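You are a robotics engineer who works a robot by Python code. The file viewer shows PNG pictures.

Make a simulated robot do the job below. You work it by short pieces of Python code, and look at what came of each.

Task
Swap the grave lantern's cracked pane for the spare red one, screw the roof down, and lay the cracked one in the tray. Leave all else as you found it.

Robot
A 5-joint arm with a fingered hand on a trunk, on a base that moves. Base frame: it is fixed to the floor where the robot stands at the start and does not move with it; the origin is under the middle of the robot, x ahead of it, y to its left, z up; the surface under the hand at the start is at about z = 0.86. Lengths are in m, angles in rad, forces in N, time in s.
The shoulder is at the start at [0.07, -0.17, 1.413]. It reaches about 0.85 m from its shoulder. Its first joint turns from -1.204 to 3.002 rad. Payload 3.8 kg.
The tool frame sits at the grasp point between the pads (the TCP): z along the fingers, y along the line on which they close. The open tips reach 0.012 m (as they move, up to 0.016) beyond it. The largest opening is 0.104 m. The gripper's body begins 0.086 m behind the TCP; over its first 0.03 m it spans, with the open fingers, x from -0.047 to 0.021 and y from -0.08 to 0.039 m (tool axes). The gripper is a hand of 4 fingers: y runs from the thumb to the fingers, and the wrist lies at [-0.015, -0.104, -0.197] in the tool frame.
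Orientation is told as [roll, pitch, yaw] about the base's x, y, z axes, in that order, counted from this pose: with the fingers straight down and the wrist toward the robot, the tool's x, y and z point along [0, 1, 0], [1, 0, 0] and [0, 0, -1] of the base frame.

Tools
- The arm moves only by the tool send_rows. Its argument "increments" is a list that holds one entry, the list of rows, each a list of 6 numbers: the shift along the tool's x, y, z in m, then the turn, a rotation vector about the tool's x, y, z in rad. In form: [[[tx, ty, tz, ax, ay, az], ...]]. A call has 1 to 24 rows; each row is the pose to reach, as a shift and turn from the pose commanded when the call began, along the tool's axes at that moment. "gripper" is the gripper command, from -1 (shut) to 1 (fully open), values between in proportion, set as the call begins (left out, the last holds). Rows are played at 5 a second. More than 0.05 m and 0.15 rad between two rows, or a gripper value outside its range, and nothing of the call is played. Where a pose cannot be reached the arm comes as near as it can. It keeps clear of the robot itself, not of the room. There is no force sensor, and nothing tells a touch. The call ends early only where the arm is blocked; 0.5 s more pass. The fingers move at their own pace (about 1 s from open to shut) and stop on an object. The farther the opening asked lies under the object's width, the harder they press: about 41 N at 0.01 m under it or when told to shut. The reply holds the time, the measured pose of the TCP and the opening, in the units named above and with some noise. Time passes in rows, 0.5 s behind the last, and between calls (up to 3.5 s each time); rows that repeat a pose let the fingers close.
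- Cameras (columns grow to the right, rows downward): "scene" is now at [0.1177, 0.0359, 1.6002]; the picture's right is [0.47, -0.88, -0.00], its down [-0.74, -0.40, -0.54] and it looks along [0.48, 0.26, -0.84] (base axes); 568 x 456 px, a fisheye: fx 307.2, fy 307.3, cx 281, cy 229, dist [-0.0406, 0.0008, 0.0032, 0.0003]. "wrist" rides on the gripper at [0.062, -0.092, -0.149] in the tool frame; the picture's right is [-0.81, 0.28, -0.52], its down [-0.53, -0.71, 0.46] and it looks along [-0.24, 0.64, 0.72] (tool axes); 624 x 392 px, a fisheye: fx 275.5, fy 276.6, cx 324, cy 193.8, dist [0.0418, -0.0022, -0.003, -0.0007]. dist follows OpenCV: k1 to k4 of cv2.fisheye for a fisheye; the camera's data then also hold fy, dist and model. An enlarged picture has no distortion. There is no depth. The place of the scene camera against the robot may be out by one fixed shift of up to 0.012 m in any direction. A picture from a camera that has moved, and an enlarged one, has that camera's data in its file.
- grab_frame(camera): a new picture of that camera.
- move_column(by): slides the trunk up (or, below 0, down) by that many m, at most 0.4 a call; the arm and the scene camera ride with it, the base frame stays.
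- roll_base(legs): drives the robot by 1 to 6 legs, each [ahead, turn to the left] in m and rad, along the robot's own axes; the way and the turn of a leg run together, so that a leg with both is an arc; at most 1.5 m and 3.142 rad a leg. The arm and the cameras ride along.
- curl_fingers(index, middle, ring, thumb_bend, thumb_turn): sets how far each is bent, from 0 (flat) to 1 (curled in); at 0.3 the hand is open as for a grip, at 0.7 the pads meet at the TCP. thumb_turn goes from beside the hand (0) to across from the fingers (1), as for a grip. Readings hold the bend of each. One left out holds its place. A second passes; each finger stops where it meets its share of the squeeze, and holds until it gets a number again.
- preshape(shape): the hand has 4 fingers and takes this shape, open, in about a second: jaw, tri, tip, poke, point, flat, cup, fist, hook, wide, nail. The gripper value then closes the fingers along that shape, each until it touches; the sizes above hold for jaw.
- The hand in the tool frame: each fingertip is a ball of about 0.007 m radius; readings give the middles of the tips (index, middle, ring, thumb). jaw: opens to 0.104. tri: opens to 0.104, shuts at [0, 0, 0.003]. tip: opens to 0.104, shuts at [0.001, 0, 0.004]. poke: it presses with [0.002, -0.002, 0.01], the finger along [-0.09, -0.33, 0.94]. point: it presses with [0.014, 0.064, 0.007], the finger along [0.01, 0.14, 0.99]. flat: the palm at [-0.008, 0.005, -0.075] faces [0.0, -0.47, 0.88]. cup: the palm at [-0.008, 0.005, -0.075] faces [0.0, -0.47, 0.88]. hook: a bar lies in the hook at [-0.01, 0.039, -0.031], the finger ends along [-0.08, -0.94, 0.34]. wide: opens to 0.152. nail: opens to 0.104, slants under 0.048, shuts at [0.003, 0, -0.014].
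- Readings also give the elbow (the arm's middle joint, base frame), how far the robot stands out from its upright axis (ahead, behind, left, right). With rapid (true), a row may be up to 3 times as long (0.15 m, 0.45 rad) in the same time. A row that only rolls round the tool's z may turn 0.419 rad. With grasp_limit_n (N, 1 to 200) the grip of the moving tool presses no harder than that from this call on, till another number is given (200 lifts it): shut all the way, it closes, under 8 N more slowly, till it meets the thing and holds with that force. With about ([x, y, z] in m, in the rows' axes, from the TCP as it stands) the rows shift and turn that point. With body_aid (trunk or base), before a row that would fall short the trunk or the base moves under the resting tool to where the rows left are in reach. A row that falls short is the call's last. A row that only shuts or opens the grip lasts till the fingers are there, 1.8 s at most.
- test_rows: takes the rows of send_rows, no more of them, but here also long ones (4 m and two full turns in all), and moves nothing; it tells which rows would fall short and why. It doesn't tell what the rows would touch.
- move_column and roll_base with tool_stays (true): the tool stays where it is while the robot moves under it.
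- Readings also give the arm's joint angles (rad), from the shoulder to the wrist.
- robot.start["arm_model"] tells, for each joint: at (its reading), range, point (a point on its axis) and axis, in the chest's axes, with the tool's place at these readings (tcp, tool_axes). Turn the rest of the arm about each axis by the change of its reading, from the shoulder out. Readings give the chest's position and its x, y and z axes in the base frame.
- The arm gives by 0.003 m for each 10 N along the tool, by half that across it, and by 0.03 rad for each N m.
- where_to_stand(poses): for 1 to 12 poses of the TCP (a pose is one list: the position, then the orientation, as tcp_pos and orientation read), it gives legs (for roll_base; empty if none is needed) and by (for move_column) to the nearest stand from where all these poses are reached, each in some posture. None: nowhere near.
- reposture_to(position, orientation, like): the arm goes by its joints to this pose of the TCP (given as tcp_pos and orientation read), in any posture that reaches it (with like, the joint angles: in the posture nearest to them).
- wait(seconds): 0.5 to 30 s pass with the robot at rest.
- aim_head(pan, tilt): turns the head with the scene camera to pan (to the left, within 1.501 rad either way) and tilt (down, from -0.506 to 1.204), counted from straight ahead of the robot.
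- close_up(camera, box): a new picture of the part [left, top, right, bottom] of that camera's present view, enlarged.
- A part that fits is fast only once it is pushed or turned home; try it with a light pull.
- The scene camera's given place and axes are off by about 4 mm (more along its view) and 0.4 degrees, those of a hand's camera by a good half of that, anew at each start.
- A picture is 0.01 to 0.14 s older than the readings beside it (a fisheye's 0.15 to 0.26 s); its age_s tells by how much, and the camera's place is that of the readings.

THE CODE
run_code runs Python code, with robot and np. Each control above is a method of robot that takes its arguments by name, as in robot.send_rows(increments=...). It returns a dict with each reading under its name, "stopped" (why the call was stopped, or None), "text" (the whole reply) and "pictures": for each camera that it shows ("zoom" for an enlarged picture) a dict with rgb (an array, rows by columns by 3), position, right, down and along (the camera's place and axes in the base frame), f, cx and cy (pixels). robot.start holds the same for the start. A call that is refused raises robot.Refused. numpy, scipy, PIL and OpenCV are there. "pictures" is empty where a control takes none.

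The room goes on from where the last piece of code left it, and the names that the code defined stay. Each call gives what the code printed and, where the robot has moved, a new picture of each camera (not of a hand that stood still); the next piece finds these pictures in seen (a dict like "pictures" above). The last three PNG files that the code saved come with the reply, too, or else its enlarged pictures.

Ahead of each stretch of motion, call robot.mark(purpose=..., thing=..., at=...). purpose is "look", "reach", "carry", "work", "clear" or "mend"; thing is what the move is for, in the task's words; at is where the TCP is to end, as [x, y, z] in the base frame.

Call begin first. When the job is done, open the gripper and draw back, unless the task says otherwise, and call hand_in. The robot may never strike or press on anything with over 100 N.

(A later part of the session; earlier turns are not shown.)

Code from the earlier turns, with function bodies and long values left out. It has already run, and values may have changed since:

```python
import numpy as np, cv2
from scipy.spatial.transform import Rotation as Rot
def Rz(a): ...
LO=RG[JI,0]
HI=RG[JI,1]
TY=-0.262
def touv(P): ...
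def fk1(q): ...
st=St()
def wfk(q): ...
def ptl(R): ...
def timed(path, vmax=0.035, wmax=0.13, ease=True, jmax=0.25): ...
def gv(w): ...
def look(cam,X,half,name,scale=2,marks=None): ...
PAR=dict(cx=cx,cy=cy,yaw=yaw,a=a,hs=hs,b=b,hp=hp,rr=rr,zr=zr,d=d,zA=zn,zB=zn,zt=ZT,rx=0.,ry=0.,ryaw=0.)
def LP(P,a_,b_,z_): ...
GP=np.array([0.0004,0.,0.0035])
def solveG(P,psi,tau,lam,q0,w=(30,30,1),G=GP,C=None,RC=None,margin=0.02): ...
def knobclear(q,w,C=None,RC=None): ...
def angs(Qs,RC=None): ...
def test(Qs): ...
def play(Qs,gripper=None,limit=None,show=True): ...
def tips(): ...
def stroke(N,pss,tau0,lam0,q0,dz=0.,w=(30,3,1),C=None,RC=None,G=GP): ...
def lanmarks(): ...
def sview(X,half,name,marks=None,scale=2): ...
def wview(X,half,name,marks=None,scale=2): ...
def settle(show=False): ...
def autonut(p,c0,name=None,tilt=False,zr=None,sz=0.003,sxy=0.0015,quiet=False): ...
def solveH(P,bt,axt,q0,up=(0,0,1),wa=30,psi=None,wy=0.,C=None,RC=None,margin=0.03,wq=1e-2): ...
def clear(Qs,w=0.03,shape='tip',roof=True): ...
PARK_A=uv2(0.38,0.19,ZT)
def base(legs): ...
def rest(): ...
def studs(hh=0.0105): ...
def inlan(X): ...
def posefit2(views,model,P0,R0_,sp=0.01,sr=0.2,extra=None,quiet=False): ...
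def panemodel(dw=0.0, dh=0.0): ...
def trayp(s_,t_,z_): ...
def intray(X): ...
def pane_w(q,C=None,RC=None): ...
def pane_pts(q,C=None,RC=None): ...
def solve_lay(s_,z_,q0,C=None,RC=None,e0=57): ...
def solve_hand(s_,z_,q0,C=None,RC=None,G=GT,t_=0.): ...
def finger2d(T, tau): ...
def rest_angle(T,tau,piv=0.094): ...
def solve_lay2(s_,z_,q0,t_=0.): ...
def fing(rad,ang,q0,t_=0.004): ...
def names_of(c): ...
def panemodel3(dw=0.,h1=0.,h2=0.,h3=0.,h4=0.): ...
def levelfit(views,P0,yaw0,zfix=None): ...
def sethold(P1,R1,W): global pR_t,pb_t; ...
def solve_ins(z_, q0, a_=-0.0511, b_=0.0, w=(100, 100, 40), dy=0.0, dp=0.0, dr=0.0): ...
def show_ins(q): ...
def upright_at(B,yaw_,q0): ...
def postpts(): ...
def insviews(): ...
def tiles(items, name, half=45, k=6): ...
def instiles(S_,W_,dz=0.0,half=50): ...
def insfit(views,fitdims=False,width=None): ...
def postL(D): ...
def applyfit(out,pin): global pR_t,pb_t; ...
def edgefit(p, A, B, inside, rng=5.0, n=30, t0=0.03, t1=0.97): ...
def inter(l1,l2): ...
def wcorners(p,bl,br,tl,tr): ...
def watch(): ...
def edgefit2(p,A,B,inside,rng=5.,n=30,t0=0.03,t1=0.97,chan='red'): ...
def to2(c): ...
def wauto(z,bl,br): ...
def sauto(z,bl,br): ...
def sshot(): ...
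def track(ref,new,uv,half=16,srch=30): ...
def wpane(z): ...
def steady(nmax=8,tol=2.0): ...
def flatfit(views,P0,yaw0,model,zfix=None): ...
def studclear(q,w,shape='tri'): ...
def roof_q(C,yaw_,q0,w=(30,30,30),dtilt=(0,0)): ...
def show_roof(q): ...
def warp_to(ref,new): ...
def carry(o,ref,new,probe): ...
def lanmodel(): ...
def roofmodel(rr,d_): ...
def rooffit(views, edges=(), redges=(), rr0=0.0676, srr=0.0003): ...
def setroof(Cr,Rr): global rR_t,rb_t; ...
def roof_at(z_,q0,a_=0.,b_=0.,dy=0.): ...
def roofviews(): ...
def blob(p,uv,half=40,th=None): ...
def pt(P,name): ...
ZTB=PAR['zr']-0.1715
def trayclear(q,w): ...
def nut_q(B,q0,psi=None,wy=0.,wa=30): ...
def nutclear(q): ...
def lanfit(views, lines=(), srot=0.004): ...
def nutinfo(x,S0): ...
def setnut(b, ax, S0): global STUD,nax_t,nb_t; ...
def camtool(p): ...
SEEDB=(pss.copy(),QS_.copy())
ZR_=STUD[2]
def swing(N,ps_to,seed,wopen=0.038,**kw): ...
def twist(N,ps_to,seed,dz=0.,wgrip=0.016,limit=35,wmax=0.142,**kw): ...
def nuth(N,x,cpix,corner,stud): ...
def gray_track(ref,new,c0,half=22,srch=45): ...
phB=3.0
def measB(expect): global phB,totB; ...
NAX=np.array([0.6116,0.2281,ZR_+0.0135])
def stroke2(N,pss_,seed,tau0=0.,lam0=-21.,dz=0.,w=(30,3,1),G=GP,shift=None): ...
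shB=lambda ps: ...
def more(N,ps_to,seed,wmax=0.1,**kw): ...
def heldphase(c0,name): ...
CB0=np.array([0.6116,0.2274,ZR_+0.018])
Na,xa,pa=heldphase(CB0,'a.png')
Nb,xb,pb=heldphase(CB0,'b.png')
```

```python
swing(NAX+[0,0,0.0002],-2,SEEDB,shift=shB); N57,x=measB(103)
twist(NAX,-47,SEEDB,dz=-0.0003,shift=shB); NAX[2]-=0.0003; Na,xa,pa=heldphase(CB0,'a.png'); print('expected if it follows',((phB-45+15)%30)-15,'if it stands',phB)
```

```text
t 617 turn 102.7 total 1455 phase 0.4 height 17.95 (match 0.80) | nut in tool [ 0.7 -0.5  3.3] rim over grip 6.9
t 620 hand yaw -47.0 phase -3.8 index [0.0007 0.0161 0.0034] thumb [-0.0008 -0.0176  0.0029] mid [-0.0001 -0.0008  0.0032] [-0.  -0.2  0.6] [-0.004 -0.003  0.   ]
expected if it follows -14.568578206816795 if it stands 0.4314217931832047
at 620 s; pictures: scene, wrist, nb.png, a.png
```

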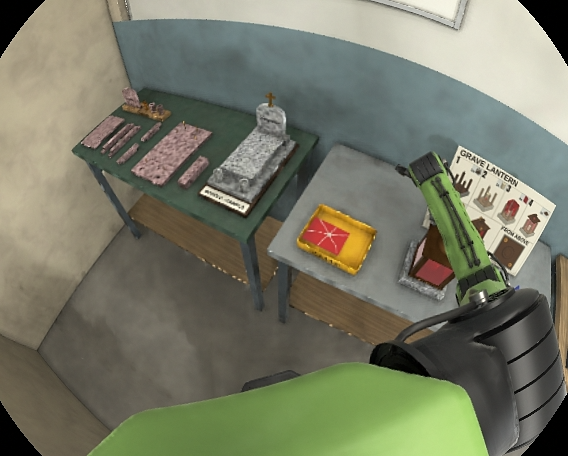

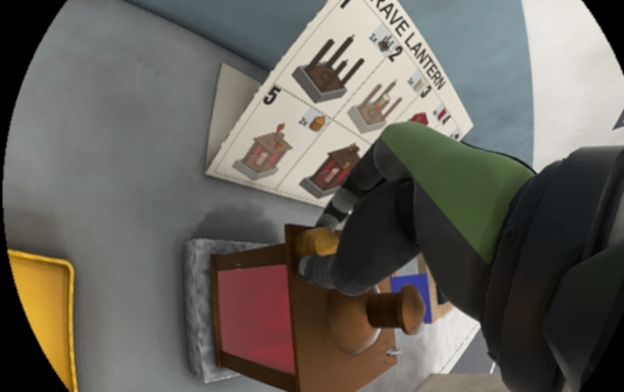

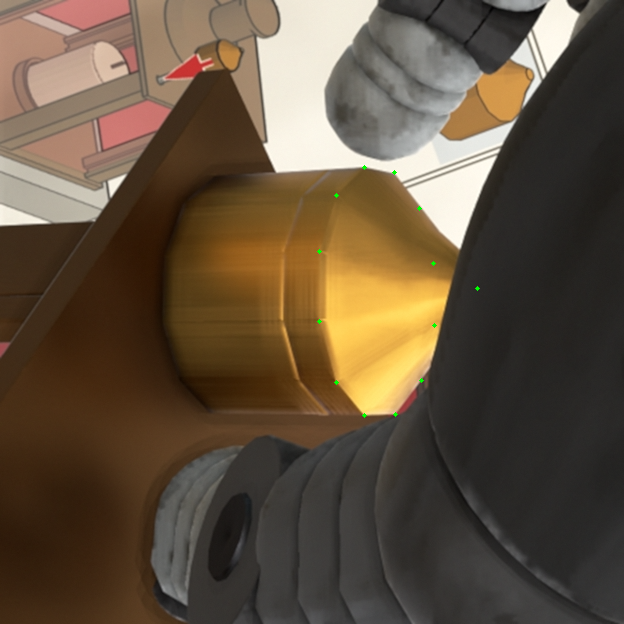

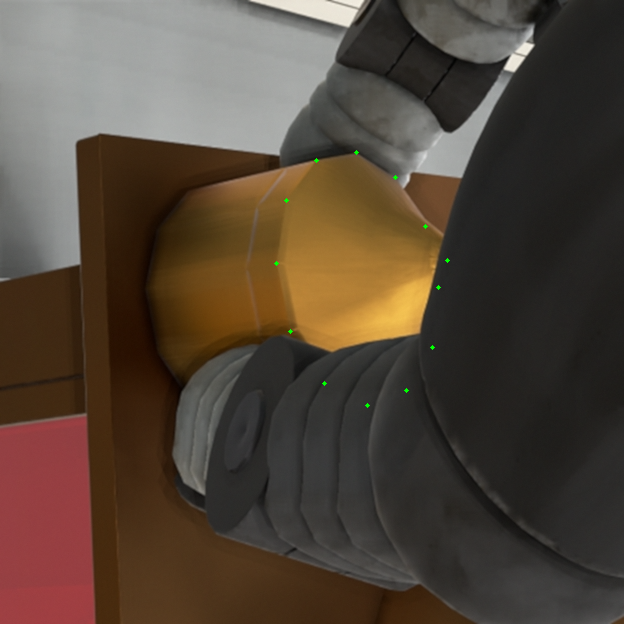

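```python
more(NAX,-67,SEEDB,shift=shB); Nb,xb,pb=heldphase(CB0,'a.png'); print('expected if it follows',((pa-20+15)%30)-15,'if it stands',pa)
```

```text
t 622 hand yaw -66.7 phase 9.2 index [0.0004 0.0152 0.0035] thumb [-0.0008 -0.0176  0.0029] mid [-0.0002 -0.0012  0.0032] [-1.2 -1.9 -1.4] [-0.003 -0.004  0.005]
expected if it follows 6.162324405127535 if it stands -3.837675594872465
at 622 s; pictures: scene, wrist, a.png
```

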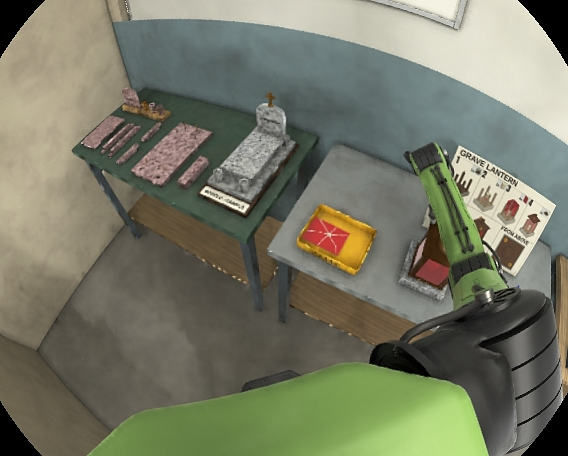

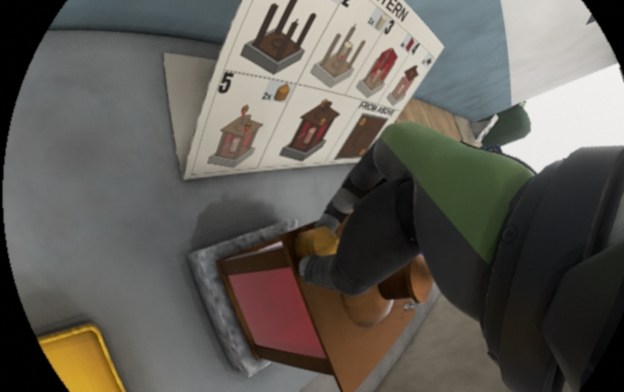

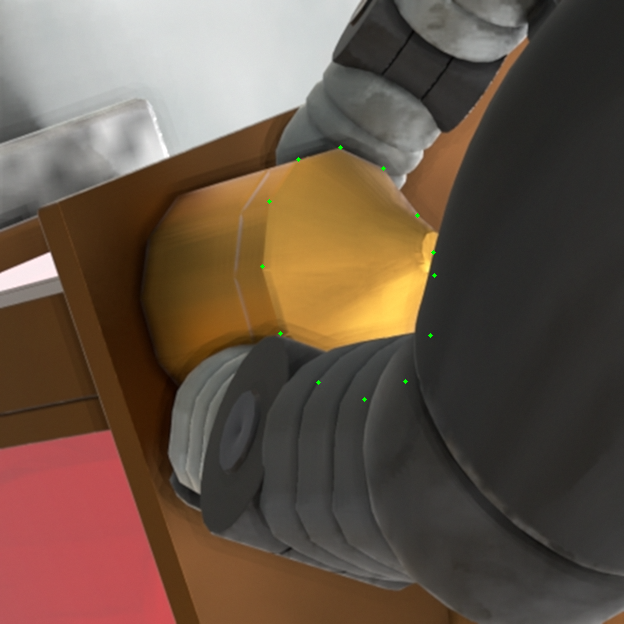

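```python
more(NAX,-89,SEEDB,shift=shB); Nc,xc,pc=heldphase(CB0,'a.png'); print('expected if it follows',((pb-22+15)%30)-15,'if it stands',pb)
if abs(((pc-(pb-22)+15)%30)-15)<3.5:
    more(NAX,-107,SEEDB,shift=shB); Nd,xd,pd=heldphase(CB0,'b.png'); print('expected if it follows',((pc-18+15)%30)-15,'if it stands',pc)
```

```text
t 624 hand yaw -88.8 phase -5.1 index [0.     0.0152 0.0036] thumb [-0.0005 -0.0178  0.0029] mid [-0.0003 -0.0013  0.0032] [-1.7 -1.8 -1.7] [-0.002 -0.003  0.004]
expected if it follows -12.788760805040965 if it stands 9.211239194959035
at 624 s; pictures: scene, wrist, a.png
```

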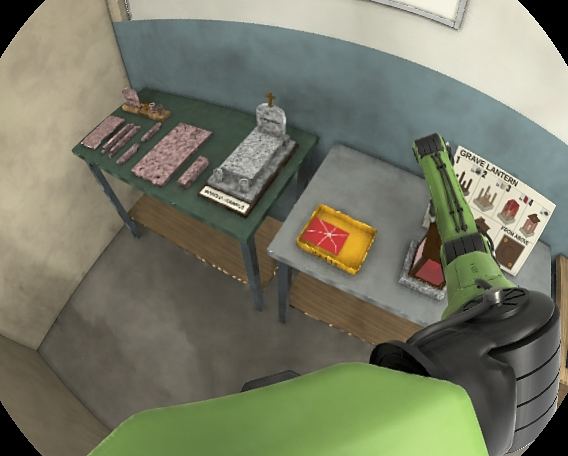

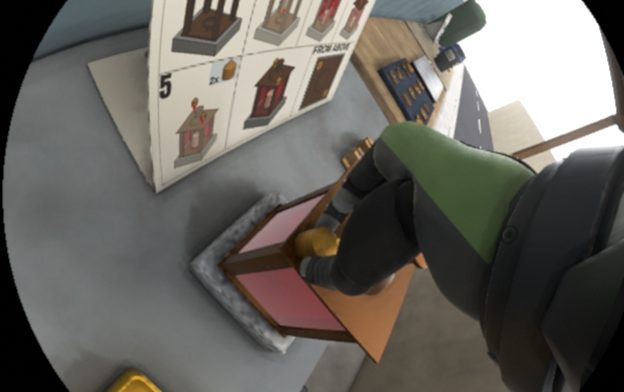

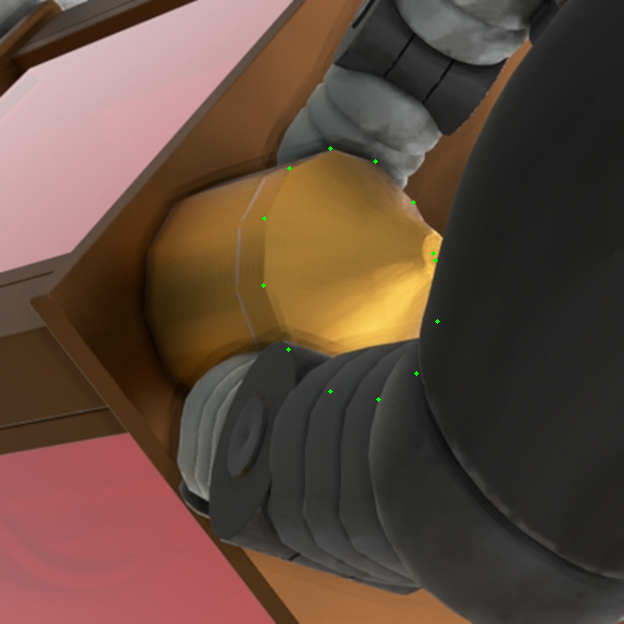

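```python
more(NAX,-104,SEEDB,shift=shB); Nd,xd,pd=heldphase(CB0,'a.png'); print('expected if it follows',((pc-15+15)%30)-15,'if it stands',pc)
more(NAX,-119,SEEDB,shift=shB); Ne,xe,pe=heldphase(CB0,'b.png'); print('expected if it follows',((pd-15+15)%30)-15,'if it stands',pd)
```

```text
t 626 hand yaw -103.4 phase -14.3 index [0.0008 0.0139 0.0025] thumb [-0.0005 -0.0178  0.0029] mid [ 0.0002 -0.002   0.0027] [-1.4 -1.7 -1.9] [-0.003  0.004  0.01 ]
expected if it follows 9.87152245797688 if it stands -5.12847754202312
t 628 hand yaw -118.7 phase 5.7 index [0.0004 0.0144 0.0038] thumb [-0.0003 -0.0175  0.0027] mid [ 0.0001 -0.0016  0.0033] [-1.  -1.5 -0.6] [-0.     0.003  0.006]
expected if it follows 0.7113229229610809 if it stands -14.288677077038919
at 628 s; pictures: scene, wrist, a.png, b.png
```

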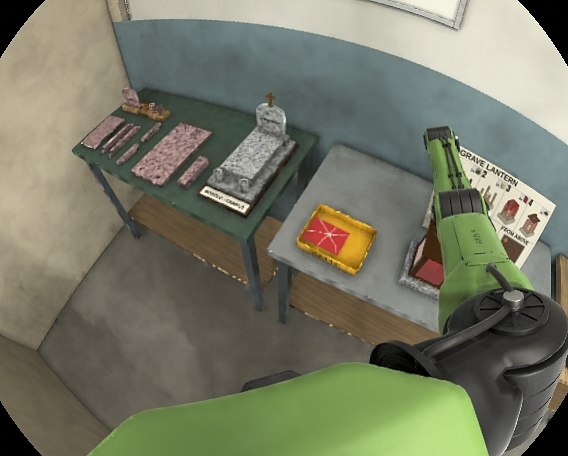

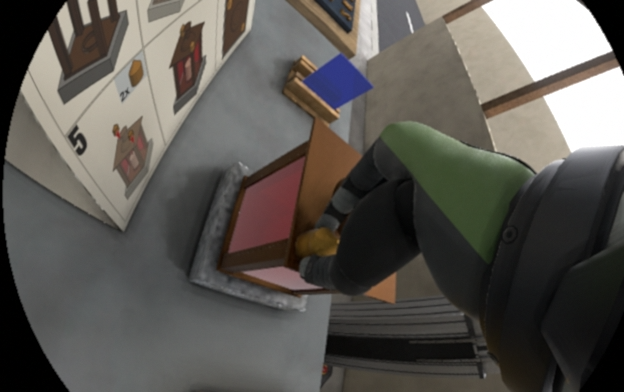

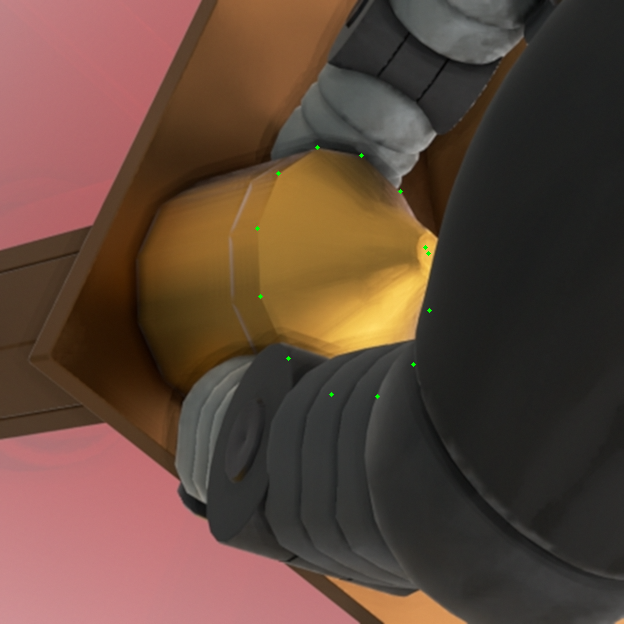

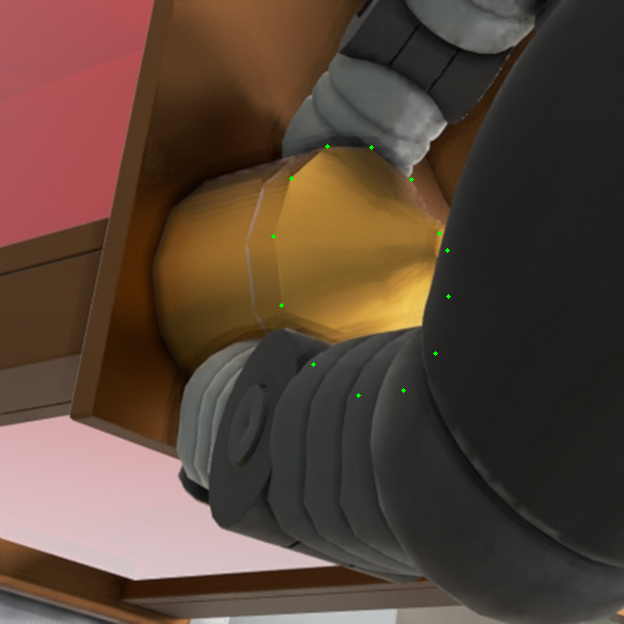

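```python
swing(NAX+[0,0,0.0005],-2,SEEDB,shift=shB); N58,x=measB(85)
NAX[2]+=0.0005
twist(NAX,-47,SEEDB,dz=0.,shift=shB,wgrip=0.014,limit=41); Na,xa,pa=heldphase(CB0,'a.png'); print('expected if it follows',((phB-45+15)%30)-15,'if it stands',phB)
more(NAX,-67,SEEDB,shift=shB); Nb,xb,pb=heldphase(CB0,'b.png'); print('expected if it follows',((pa-20+15)%30)-15,'if it stands',pa)
```

```text
t 632 turn 80.8 total 1535 phase 9.7 height 18.28 (match 0.78) | nut in tool [ 0.8 -0.9  3.2] rim over grip 6.6
t 636 hand yaw -46.5 phase 0.3 index [0.0023 0.0139 0.0035] thumb [-0.0045 -0.0186  0.0028] mid [-0.0011 -0.0023  0.0032] [ 1.7  0.3 -1.3] [-0.001 -0.002  0.008]
expected if it follows -5.3375989384370115 if it stands 9.662401061562992
t 638 hand yaw -66.7 phase 0.2 index [0.0007 0.015  0.0038] thumb [ 0.0041 -0.0149  0.0024] mid [0.0024 0.     0.0031] [6.2 1.4 0.8] [ 0.001 -0.007  0.005]
expected if it follows 10.334546520841627 if it stands 0.33454652084162717
at 638 s; pictures: scene, wrist, nb.png, a.png, b.png
```

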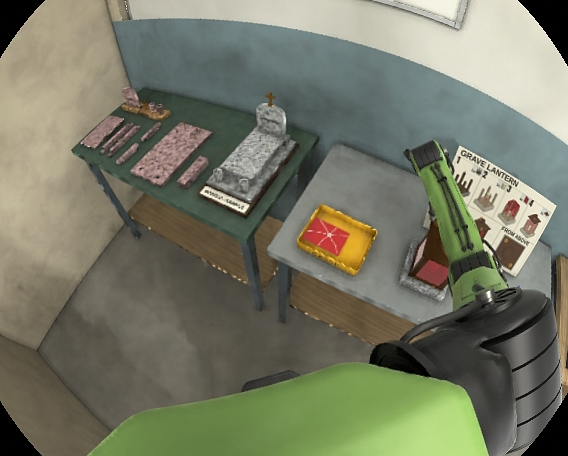

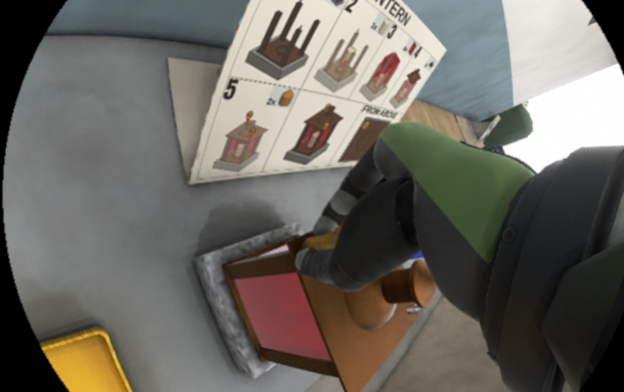

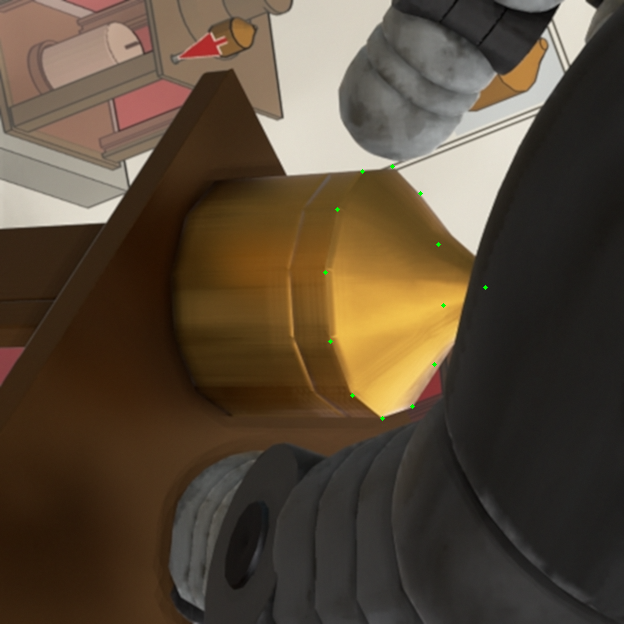

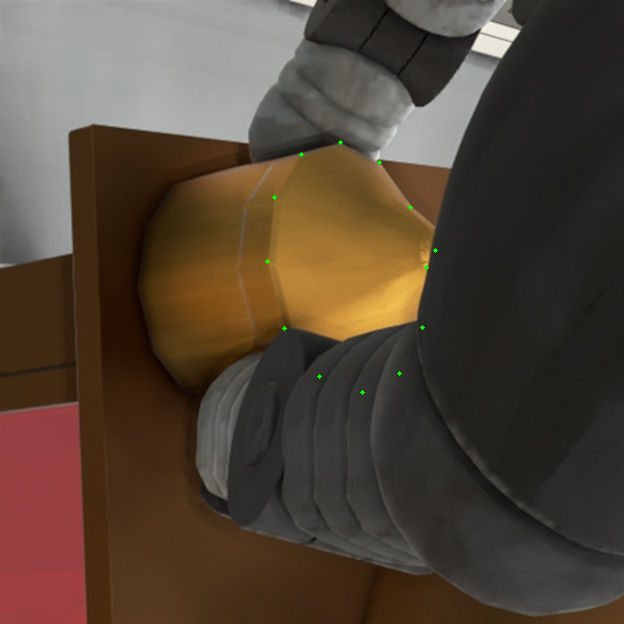

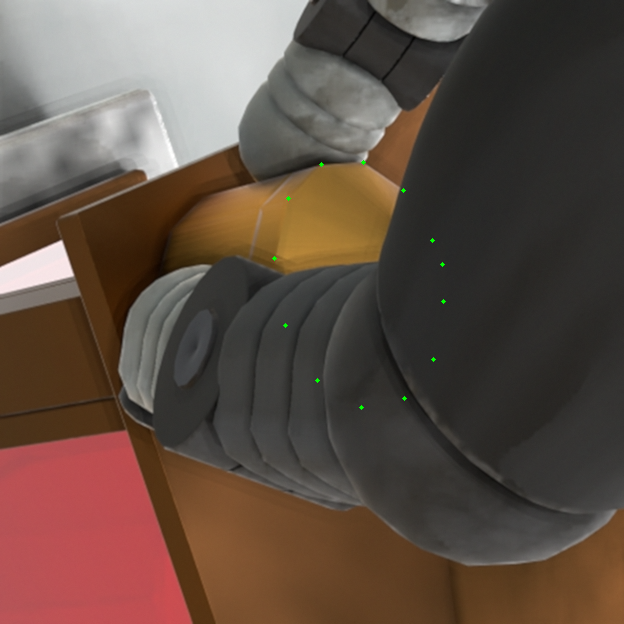

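```python
p_,R_=wfk(st.q); G0=p_+R_@GP; Qs=[st.q.copy(),st.q.copy()]; q=st.q
for dz_ in (0.004,0.016,0.035,0.052,0.06):
    q=solveG(G0+[0,0,dz_],np.radians(-67),0.,np.radians(-19),q,w=(3,3,1)); Qs.append(q)
print(angs(Qs).round(1),[round(knobclear(q,0.04),3) for q in Qs],test(Qs))
robot.mark(purpose='clear',thing='roof nut',at=[float(v) for v in G0+[0,0,0.06]])
play(Qs,gripper=gv(0.042),limit=35); settle(True)
W59=wview(LP(PAR,0.01,0.01,1.02),90,'w.png',[pt(PAR,n)+[0.0028,-0.001,0] for n in ('roof_fl','roof_nl','roof_nr','roof_fr','sA','plate_nl','plate_fl')]); V59=sview(LP(PAR,0,0,0.99),48,'s.png',lanmarks()+studs())
```

```text
[[-67.    0.8 -15.9]
 [-67.    0.8 -15.9]
 [-66.9   0.5 -15.8]
 [-66.9   0.4 -16.4]
 [-67.    0.3 -17.3]
 [-66.2  -0.7 -17.1]
 [-64.9  -2.7 -15.2]] [np.float64(0.034), np.float64(0.034), np.float64(0.035), np.float64(0.04), np.float64(0.05), np.float64(0.053), np.float64(0.056)] every row is in reach
t 640.5 None | tcp [0.6125 0.2276 1.1038] meas-cmd [ 0.4  0.1 -0.5] [ 0.001  0.002 -0.   ] w 0.0405 ptl [-64.9  -2.6 -15.3] flex [-0.5  1.5 -0.4]
t 641.0 None | tcp [0.6121 0.2273 1.1041] meas-cmd [ 0.  -0.2 -0.2] [ 0.001  0.002 -0.002] w 0.0405 ptl [-65.   -2.6 -15.3] flex [-0.6  1.4 -0.4]
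at 641 s; pictures: scene, wrist, w.png, s.png
```

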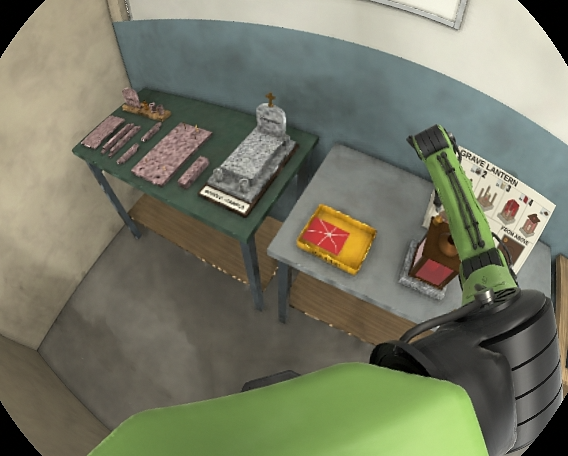

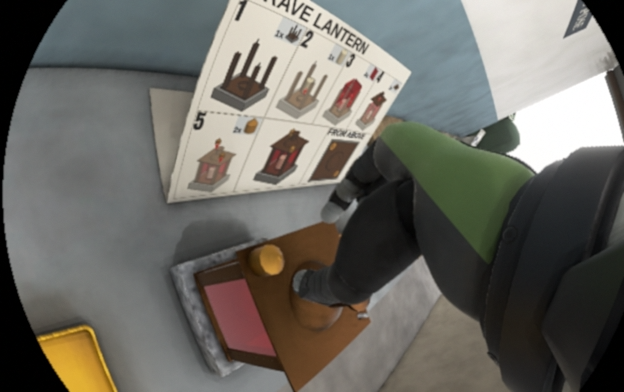

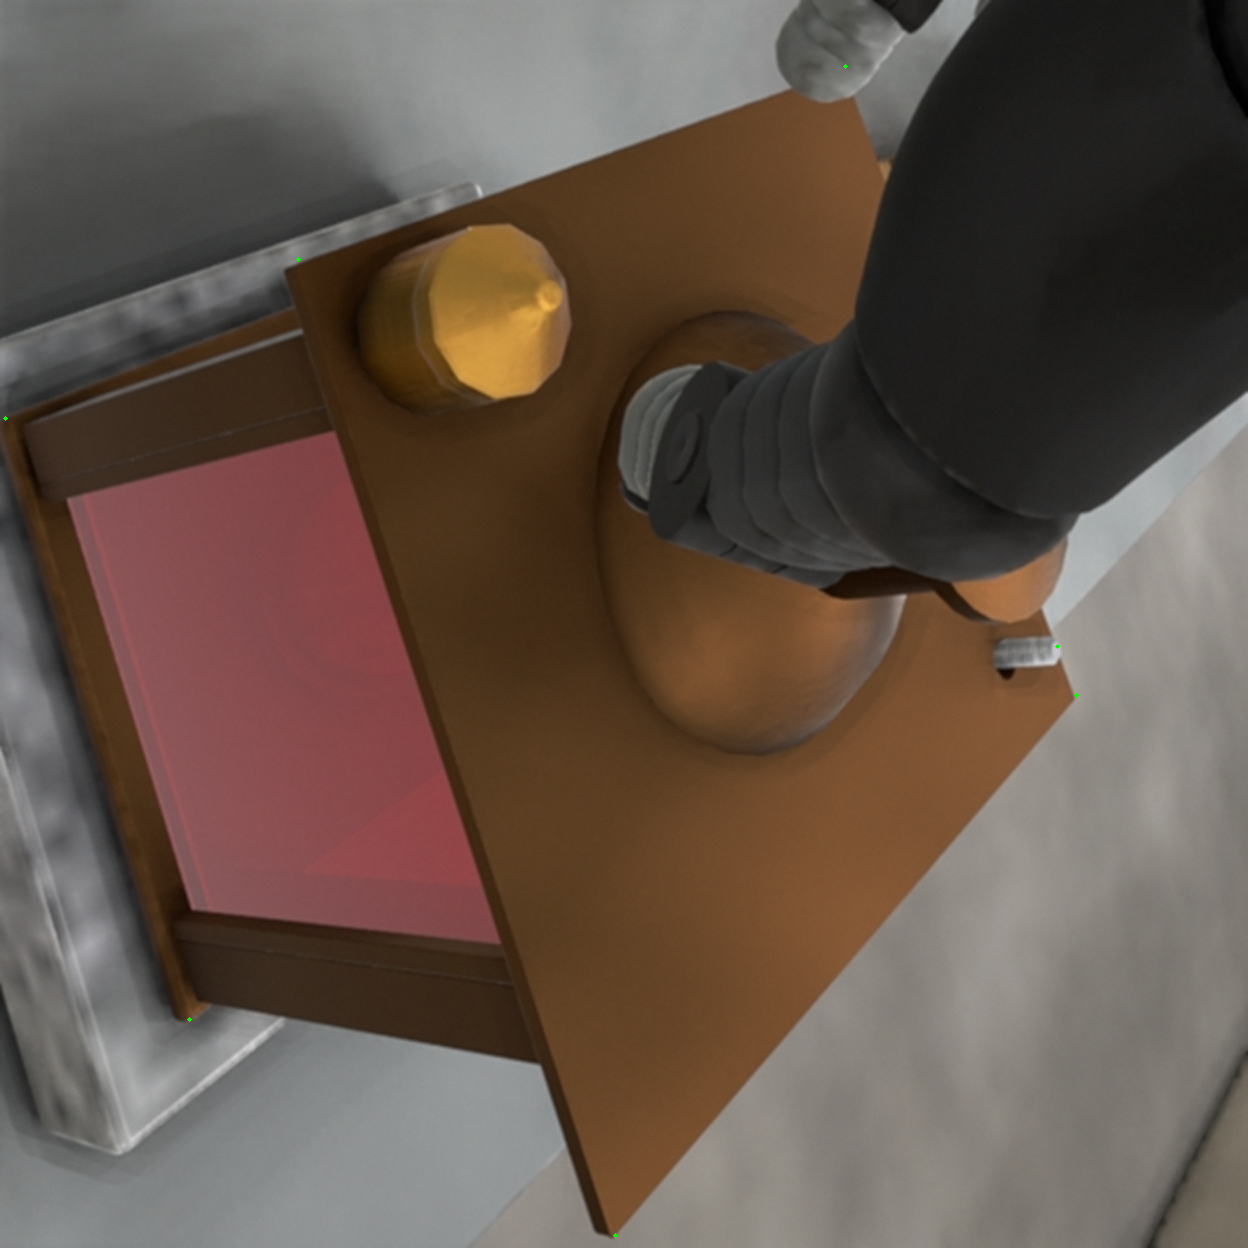

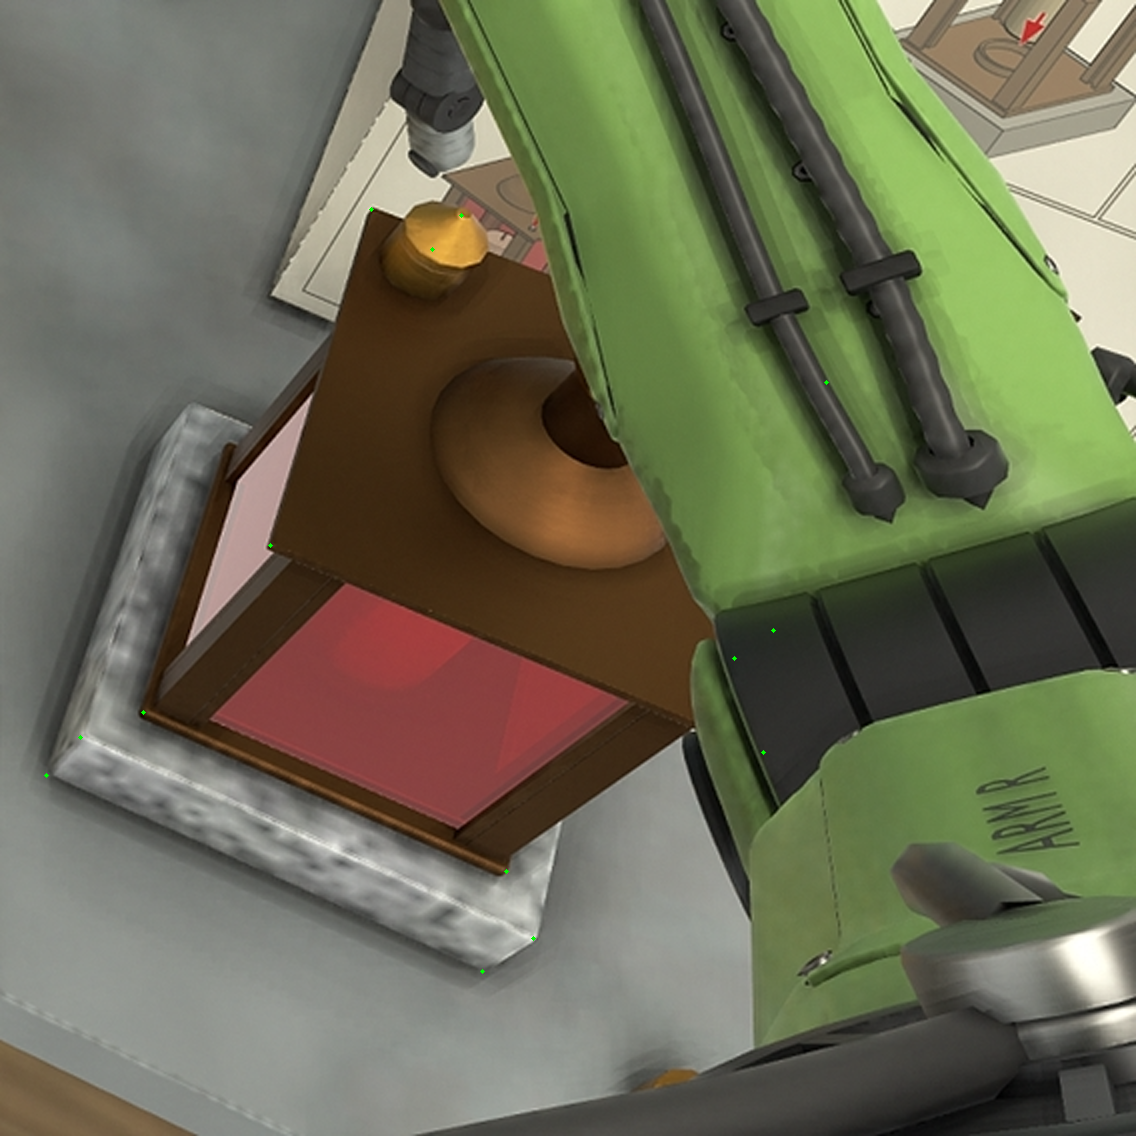

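```python
PAR_B2=dict(PAR); SA=pt(PAR,'sA')+[0.002,0,0]
CA=st.C+Rz(st.th)@[-0.145,0,0]; RA=st.RC.copy(); print(CA,touv(CA),SA)
C_,RC_=st.C.copy(),st.RC.copy(); st.C=CA
NA_=np.array([SA[0],SA[1],ZR_+0.0125]); pssA=np.linspace(-120,-10,23)
QP=stroke(NA_,pssA,0,28,np.array([0.27,0.67,1.35,-1.98,2.44]),w=(30,2.5,1))
for q in QP: print(np.round(q,2),angs([q])[0].round(1),'knob %.3f %.3f'%(knobclear(q,0.02),knobclear(q,0.038)),clear([q],0.038))
st.C=C_
```

```text
[-0.1376  0.4225  1.4721] [-0.2424  0.3724  1.4721] [0.4867 0.1552 1.0427]
[ 0.23  0.67  1.42 -1.97  2.49] [-120.     2.4   21.1] knob 0.016 0.009 {'lantern': 0.006, 'rack': 0.203, 'card': 0.292, 'table': 0.175}
[ 0.19  0.69  1.47 -1.93  2.45] [-115.     2.3   22. ] knob 0.017 0.011 {'lantern': 0.006, 'rack': 0.201, 'card': 0.294, 'table': 0.175}
[ 0.13  0.7   1.53 -1.88  2.42] [-110.    2.   23.] knob 0.018 0.013 {'lantern': 0.005, 'rack': 0.2, 'card': 0.293, 'table': 0.176}
[ 0.08  0.72  1.58 -1.83  2.39] [-105.     1.6   24.1] knob 0.019 0.014 {'lantern': 0.005, 'rack': 0.2, 'card': 0.291, 'table': 0.176}
[ 0.02  0.74  1.63 -1.77  2.37] [-100.     1.1   25.4] knob 0.020 0.016 {'lantern': 0.005, 'rack': 0.199, 'card': 0.289, 'table': 0.176}
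[-0.04  0.77  1.68 -1.71  2.36] [-95.    0.5  26.7] knob 0.021 0.018 {'lantern': 0.005, 'rack': 0.199, 'card': 0.287, 'table': 0.176}
[-0.1   0.79  1.72 -1.63  2.35] [-90.   -0.1  28.2] knob 0.022 0.020 {'lantern': 0.005, 'rack': 0.199, 'card': 0.285, 'table': 0.176}
[-0.16  0.83  1.75 -1.54  2.36] [-85.   -0.7  29.8] knob 0.024 0.022 {'lantern': 0.004, 'rack': 0.199, 'card': 0.284, 'table': 0.175}
[-0.24  0.87  1.78 -1.45  2.37] [-80.   -1.1  31.5] knob 0.025 0.025 {'lantern': 0.004, 'rack': 0.2, 'card': 0.282, 'table': 0.175}
[-0.31  0.92  1.8  -1.34  2.4 ] [-75.   -1.4  33.1] knob 0.027 0.027 {'lantern': 0.004, 'rack': 0.199, 'card': 0.28, 'table': 0.175}
[-0.38  0.97  1.81 -1.23  2.43] [-70.   -1.5  34.4] knob 0.028 0.029 {'lantern': 0.004, 'rack': 0.194, 'card': 0.278, 'table': 0.175}
[-0.45  1.03  1.81 -1.12  2.47] [-65.   -1.5  35.3] knob 0.029 0.031 {'lantern': 0.004, 'rack': 0.19, 'card': 0.276, 'table': 0.175}
[-0.52  1.09  1.8  -1.01  2.5 ] [-60.   -1.3  35.6] knob 0.031 0.033 {'lantern': 0.004, 'rack': 0.186, 'card': 0.273, 'table': 0.175}
[-0.58  1.15  1.78 -0.9   2.53] [-55.   -1.1  35.4] knob 0.030 0.033 {'lantern': 0.004, 'rack': 0.184, 'card': 0.272, 'table': 0.175}
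[-0.63  1.21  1.76 -0.79  2.55] [-50.   -0.9  34.7] knob 0.029 0.030 {'lantern': 0.004, 'rack': 0.183, 'card': 0.27, 'table': 0.175}
[-0.68  1.27  1.74 -0.7   2.56] [-45.   -0.6  33.4] knob 0.028 0.028 {'lantern': 0.005, 'rack': 0.183, 'card': 0.268, 'table': 0.175}
[-0.73  1.33  1.71 -0.61  2.56] [-40.   -0.4  31.8] knob 0.026 0.026 {'lantern': 0.005, 'rack': 0.185, 'card': 0.267, 'table': 0.175}
[-0.77  1.39  1.69 -0.52  2.54] [-35.   -0.2  29.9] knob 0.025 0.024 {'lantern': 0.005, 'rack': 0.187, 'card': 0.266, 'table': 0.175}
[-0.8   1.43  1.66 -0.44  2.52] [-30.    0.   27.9] knob 0.023 0.022 {'lantern': 0.006, 'rack': 0.189, 'card': 0.265, 'table': 0.176}
[-0.82  1.47  1.63 -0.36  2.48] [-25.    0.2  26. ] knob 0.022 0.019 {'lantern': 0.005, 'rack': 0.19, 'card': 0.265, 'table': 0.176}
[-0.83  1.49  1.59 -0.27  2.43] [-20.    0.6  25. ] knob 0.020 0.017 {'lantern': 0.005, 'rack': 0.189, 'card': 0.264, 'table': 0.176}
[-0.8   1.45  1.53 -0.13  2.34] [-15.    0.8  26.6] knob 0.019 0.015 {'lantern': 0.005, 'rack': 0.185, 'card': 0.264, 'table': 0.176}
[-0.75  1.4   1.47 -0.01  2.23] [-10.   -0.8  28.3] knob 0.017 0.013 {'lantern': 0.006, 'rack': 0.18, 'card': 0.264, 'table': 0.175}
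at 641 s; pictures: none, as the robot has not moved
```

```python
st.C=CA
qSA=QP[17]; AXA=(st.RC@fk1(qSA)[1]).T@[0,0,1.]; print(AXA)
NA0=PARK_A+Rz(TY)@[0.0025,0,0]; NA0[2]=ZTB+0.0005
rng=np.random.default_rng(0); S_=[]
for i in range(40):
    q=solveH(NA0+[0,0,0.0108],GP,AXA,rng.uniform(LO,HI),wq=1e-4); p,R=wfk(q)
    if np.linalg.norm(p+R@GP-NA0-[0,0,0.0108])<5e-4 and np.degrees(np.arccos((R@AXA)[2]))<6 and not any(np.abs(q-s).max()<0.05 for s in S_): S_.append(q)
for q in S_: print(np.round(q,2),angs([q])[0].round(1),clear([q],0.044))
st.C=C_
for f_ in np.linspace(0,1,8):
    st.C=C_+(CA-C_)*f_; print(np.round(touv(wfk(st.q)[0]),3),round(knobclear(st.q,0.042),3),clear([st.q],0.042)['lantern'])
st.C=C_
```

```text
[ 0.4986  0.0032 -0.8669]
[-0.42  0.78  1.03 -0.02  1.86] [-33.9  -0.2  29.9] {'lantern': 0.065, 'rack': 0.054, 'card': 0.211, 'table': 0.003}
[0.532 0.378 1.104] 0.056 0.061
[0.518 0.363 1.104] 0.038 0.061
[0.503 0.349 1.104] 0.023 0.061
[0.489 0.334 1.104] 0.014 0.061
[0.474 0.319 1.104] 0.012 0.061
[0.46  0.304 1.104] 0.018 0.061
[0.446 0.289 1.104] 0.032 0.061
[0.431 0.274 1.104] 0.049 0.061
at 641 s; pictures: none, as the robot has not moved
```

```python
robot.mark(purpose='reach',thing='roof nut',at=[float(v) for v in NA0+[0,0,0.0135]])
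r=base([(-0.145,0)]); rest(); print(st.C)
V60=sview(LP(PAR,0,0,0.99),48,'s.png',lanmarks()+studs()); W60=wview(LP(PAR,-0.02,-0.01,1.02),100,'w.png',[pt(PAR,n) for n in ('roof_fl','roof_nl','roof_nr','roof_fr','sA','plate_nl','plate_fl')]); W61=wview(NA0+[0,0,0.015],45,'w2.png',[NA0+[0,0,0.0287]])
```

```text
t 643.4 None | tcp [0.4879 0.1516 1.1054] meas-cmd [-0.1 -1.5  1.3] [0.002 0.002 0.002] w 0.0405 ptl [-64.9  -2.6 -15.3] flex [0. 0. 0.]
base uv [-0.2446  0.3712  1.472 ] heading 30.75838210648778
[-0.1401  0.4219  1.472 ]
at 643 s; pictures: scene, wrist, s.png, w.png, w2.png
```

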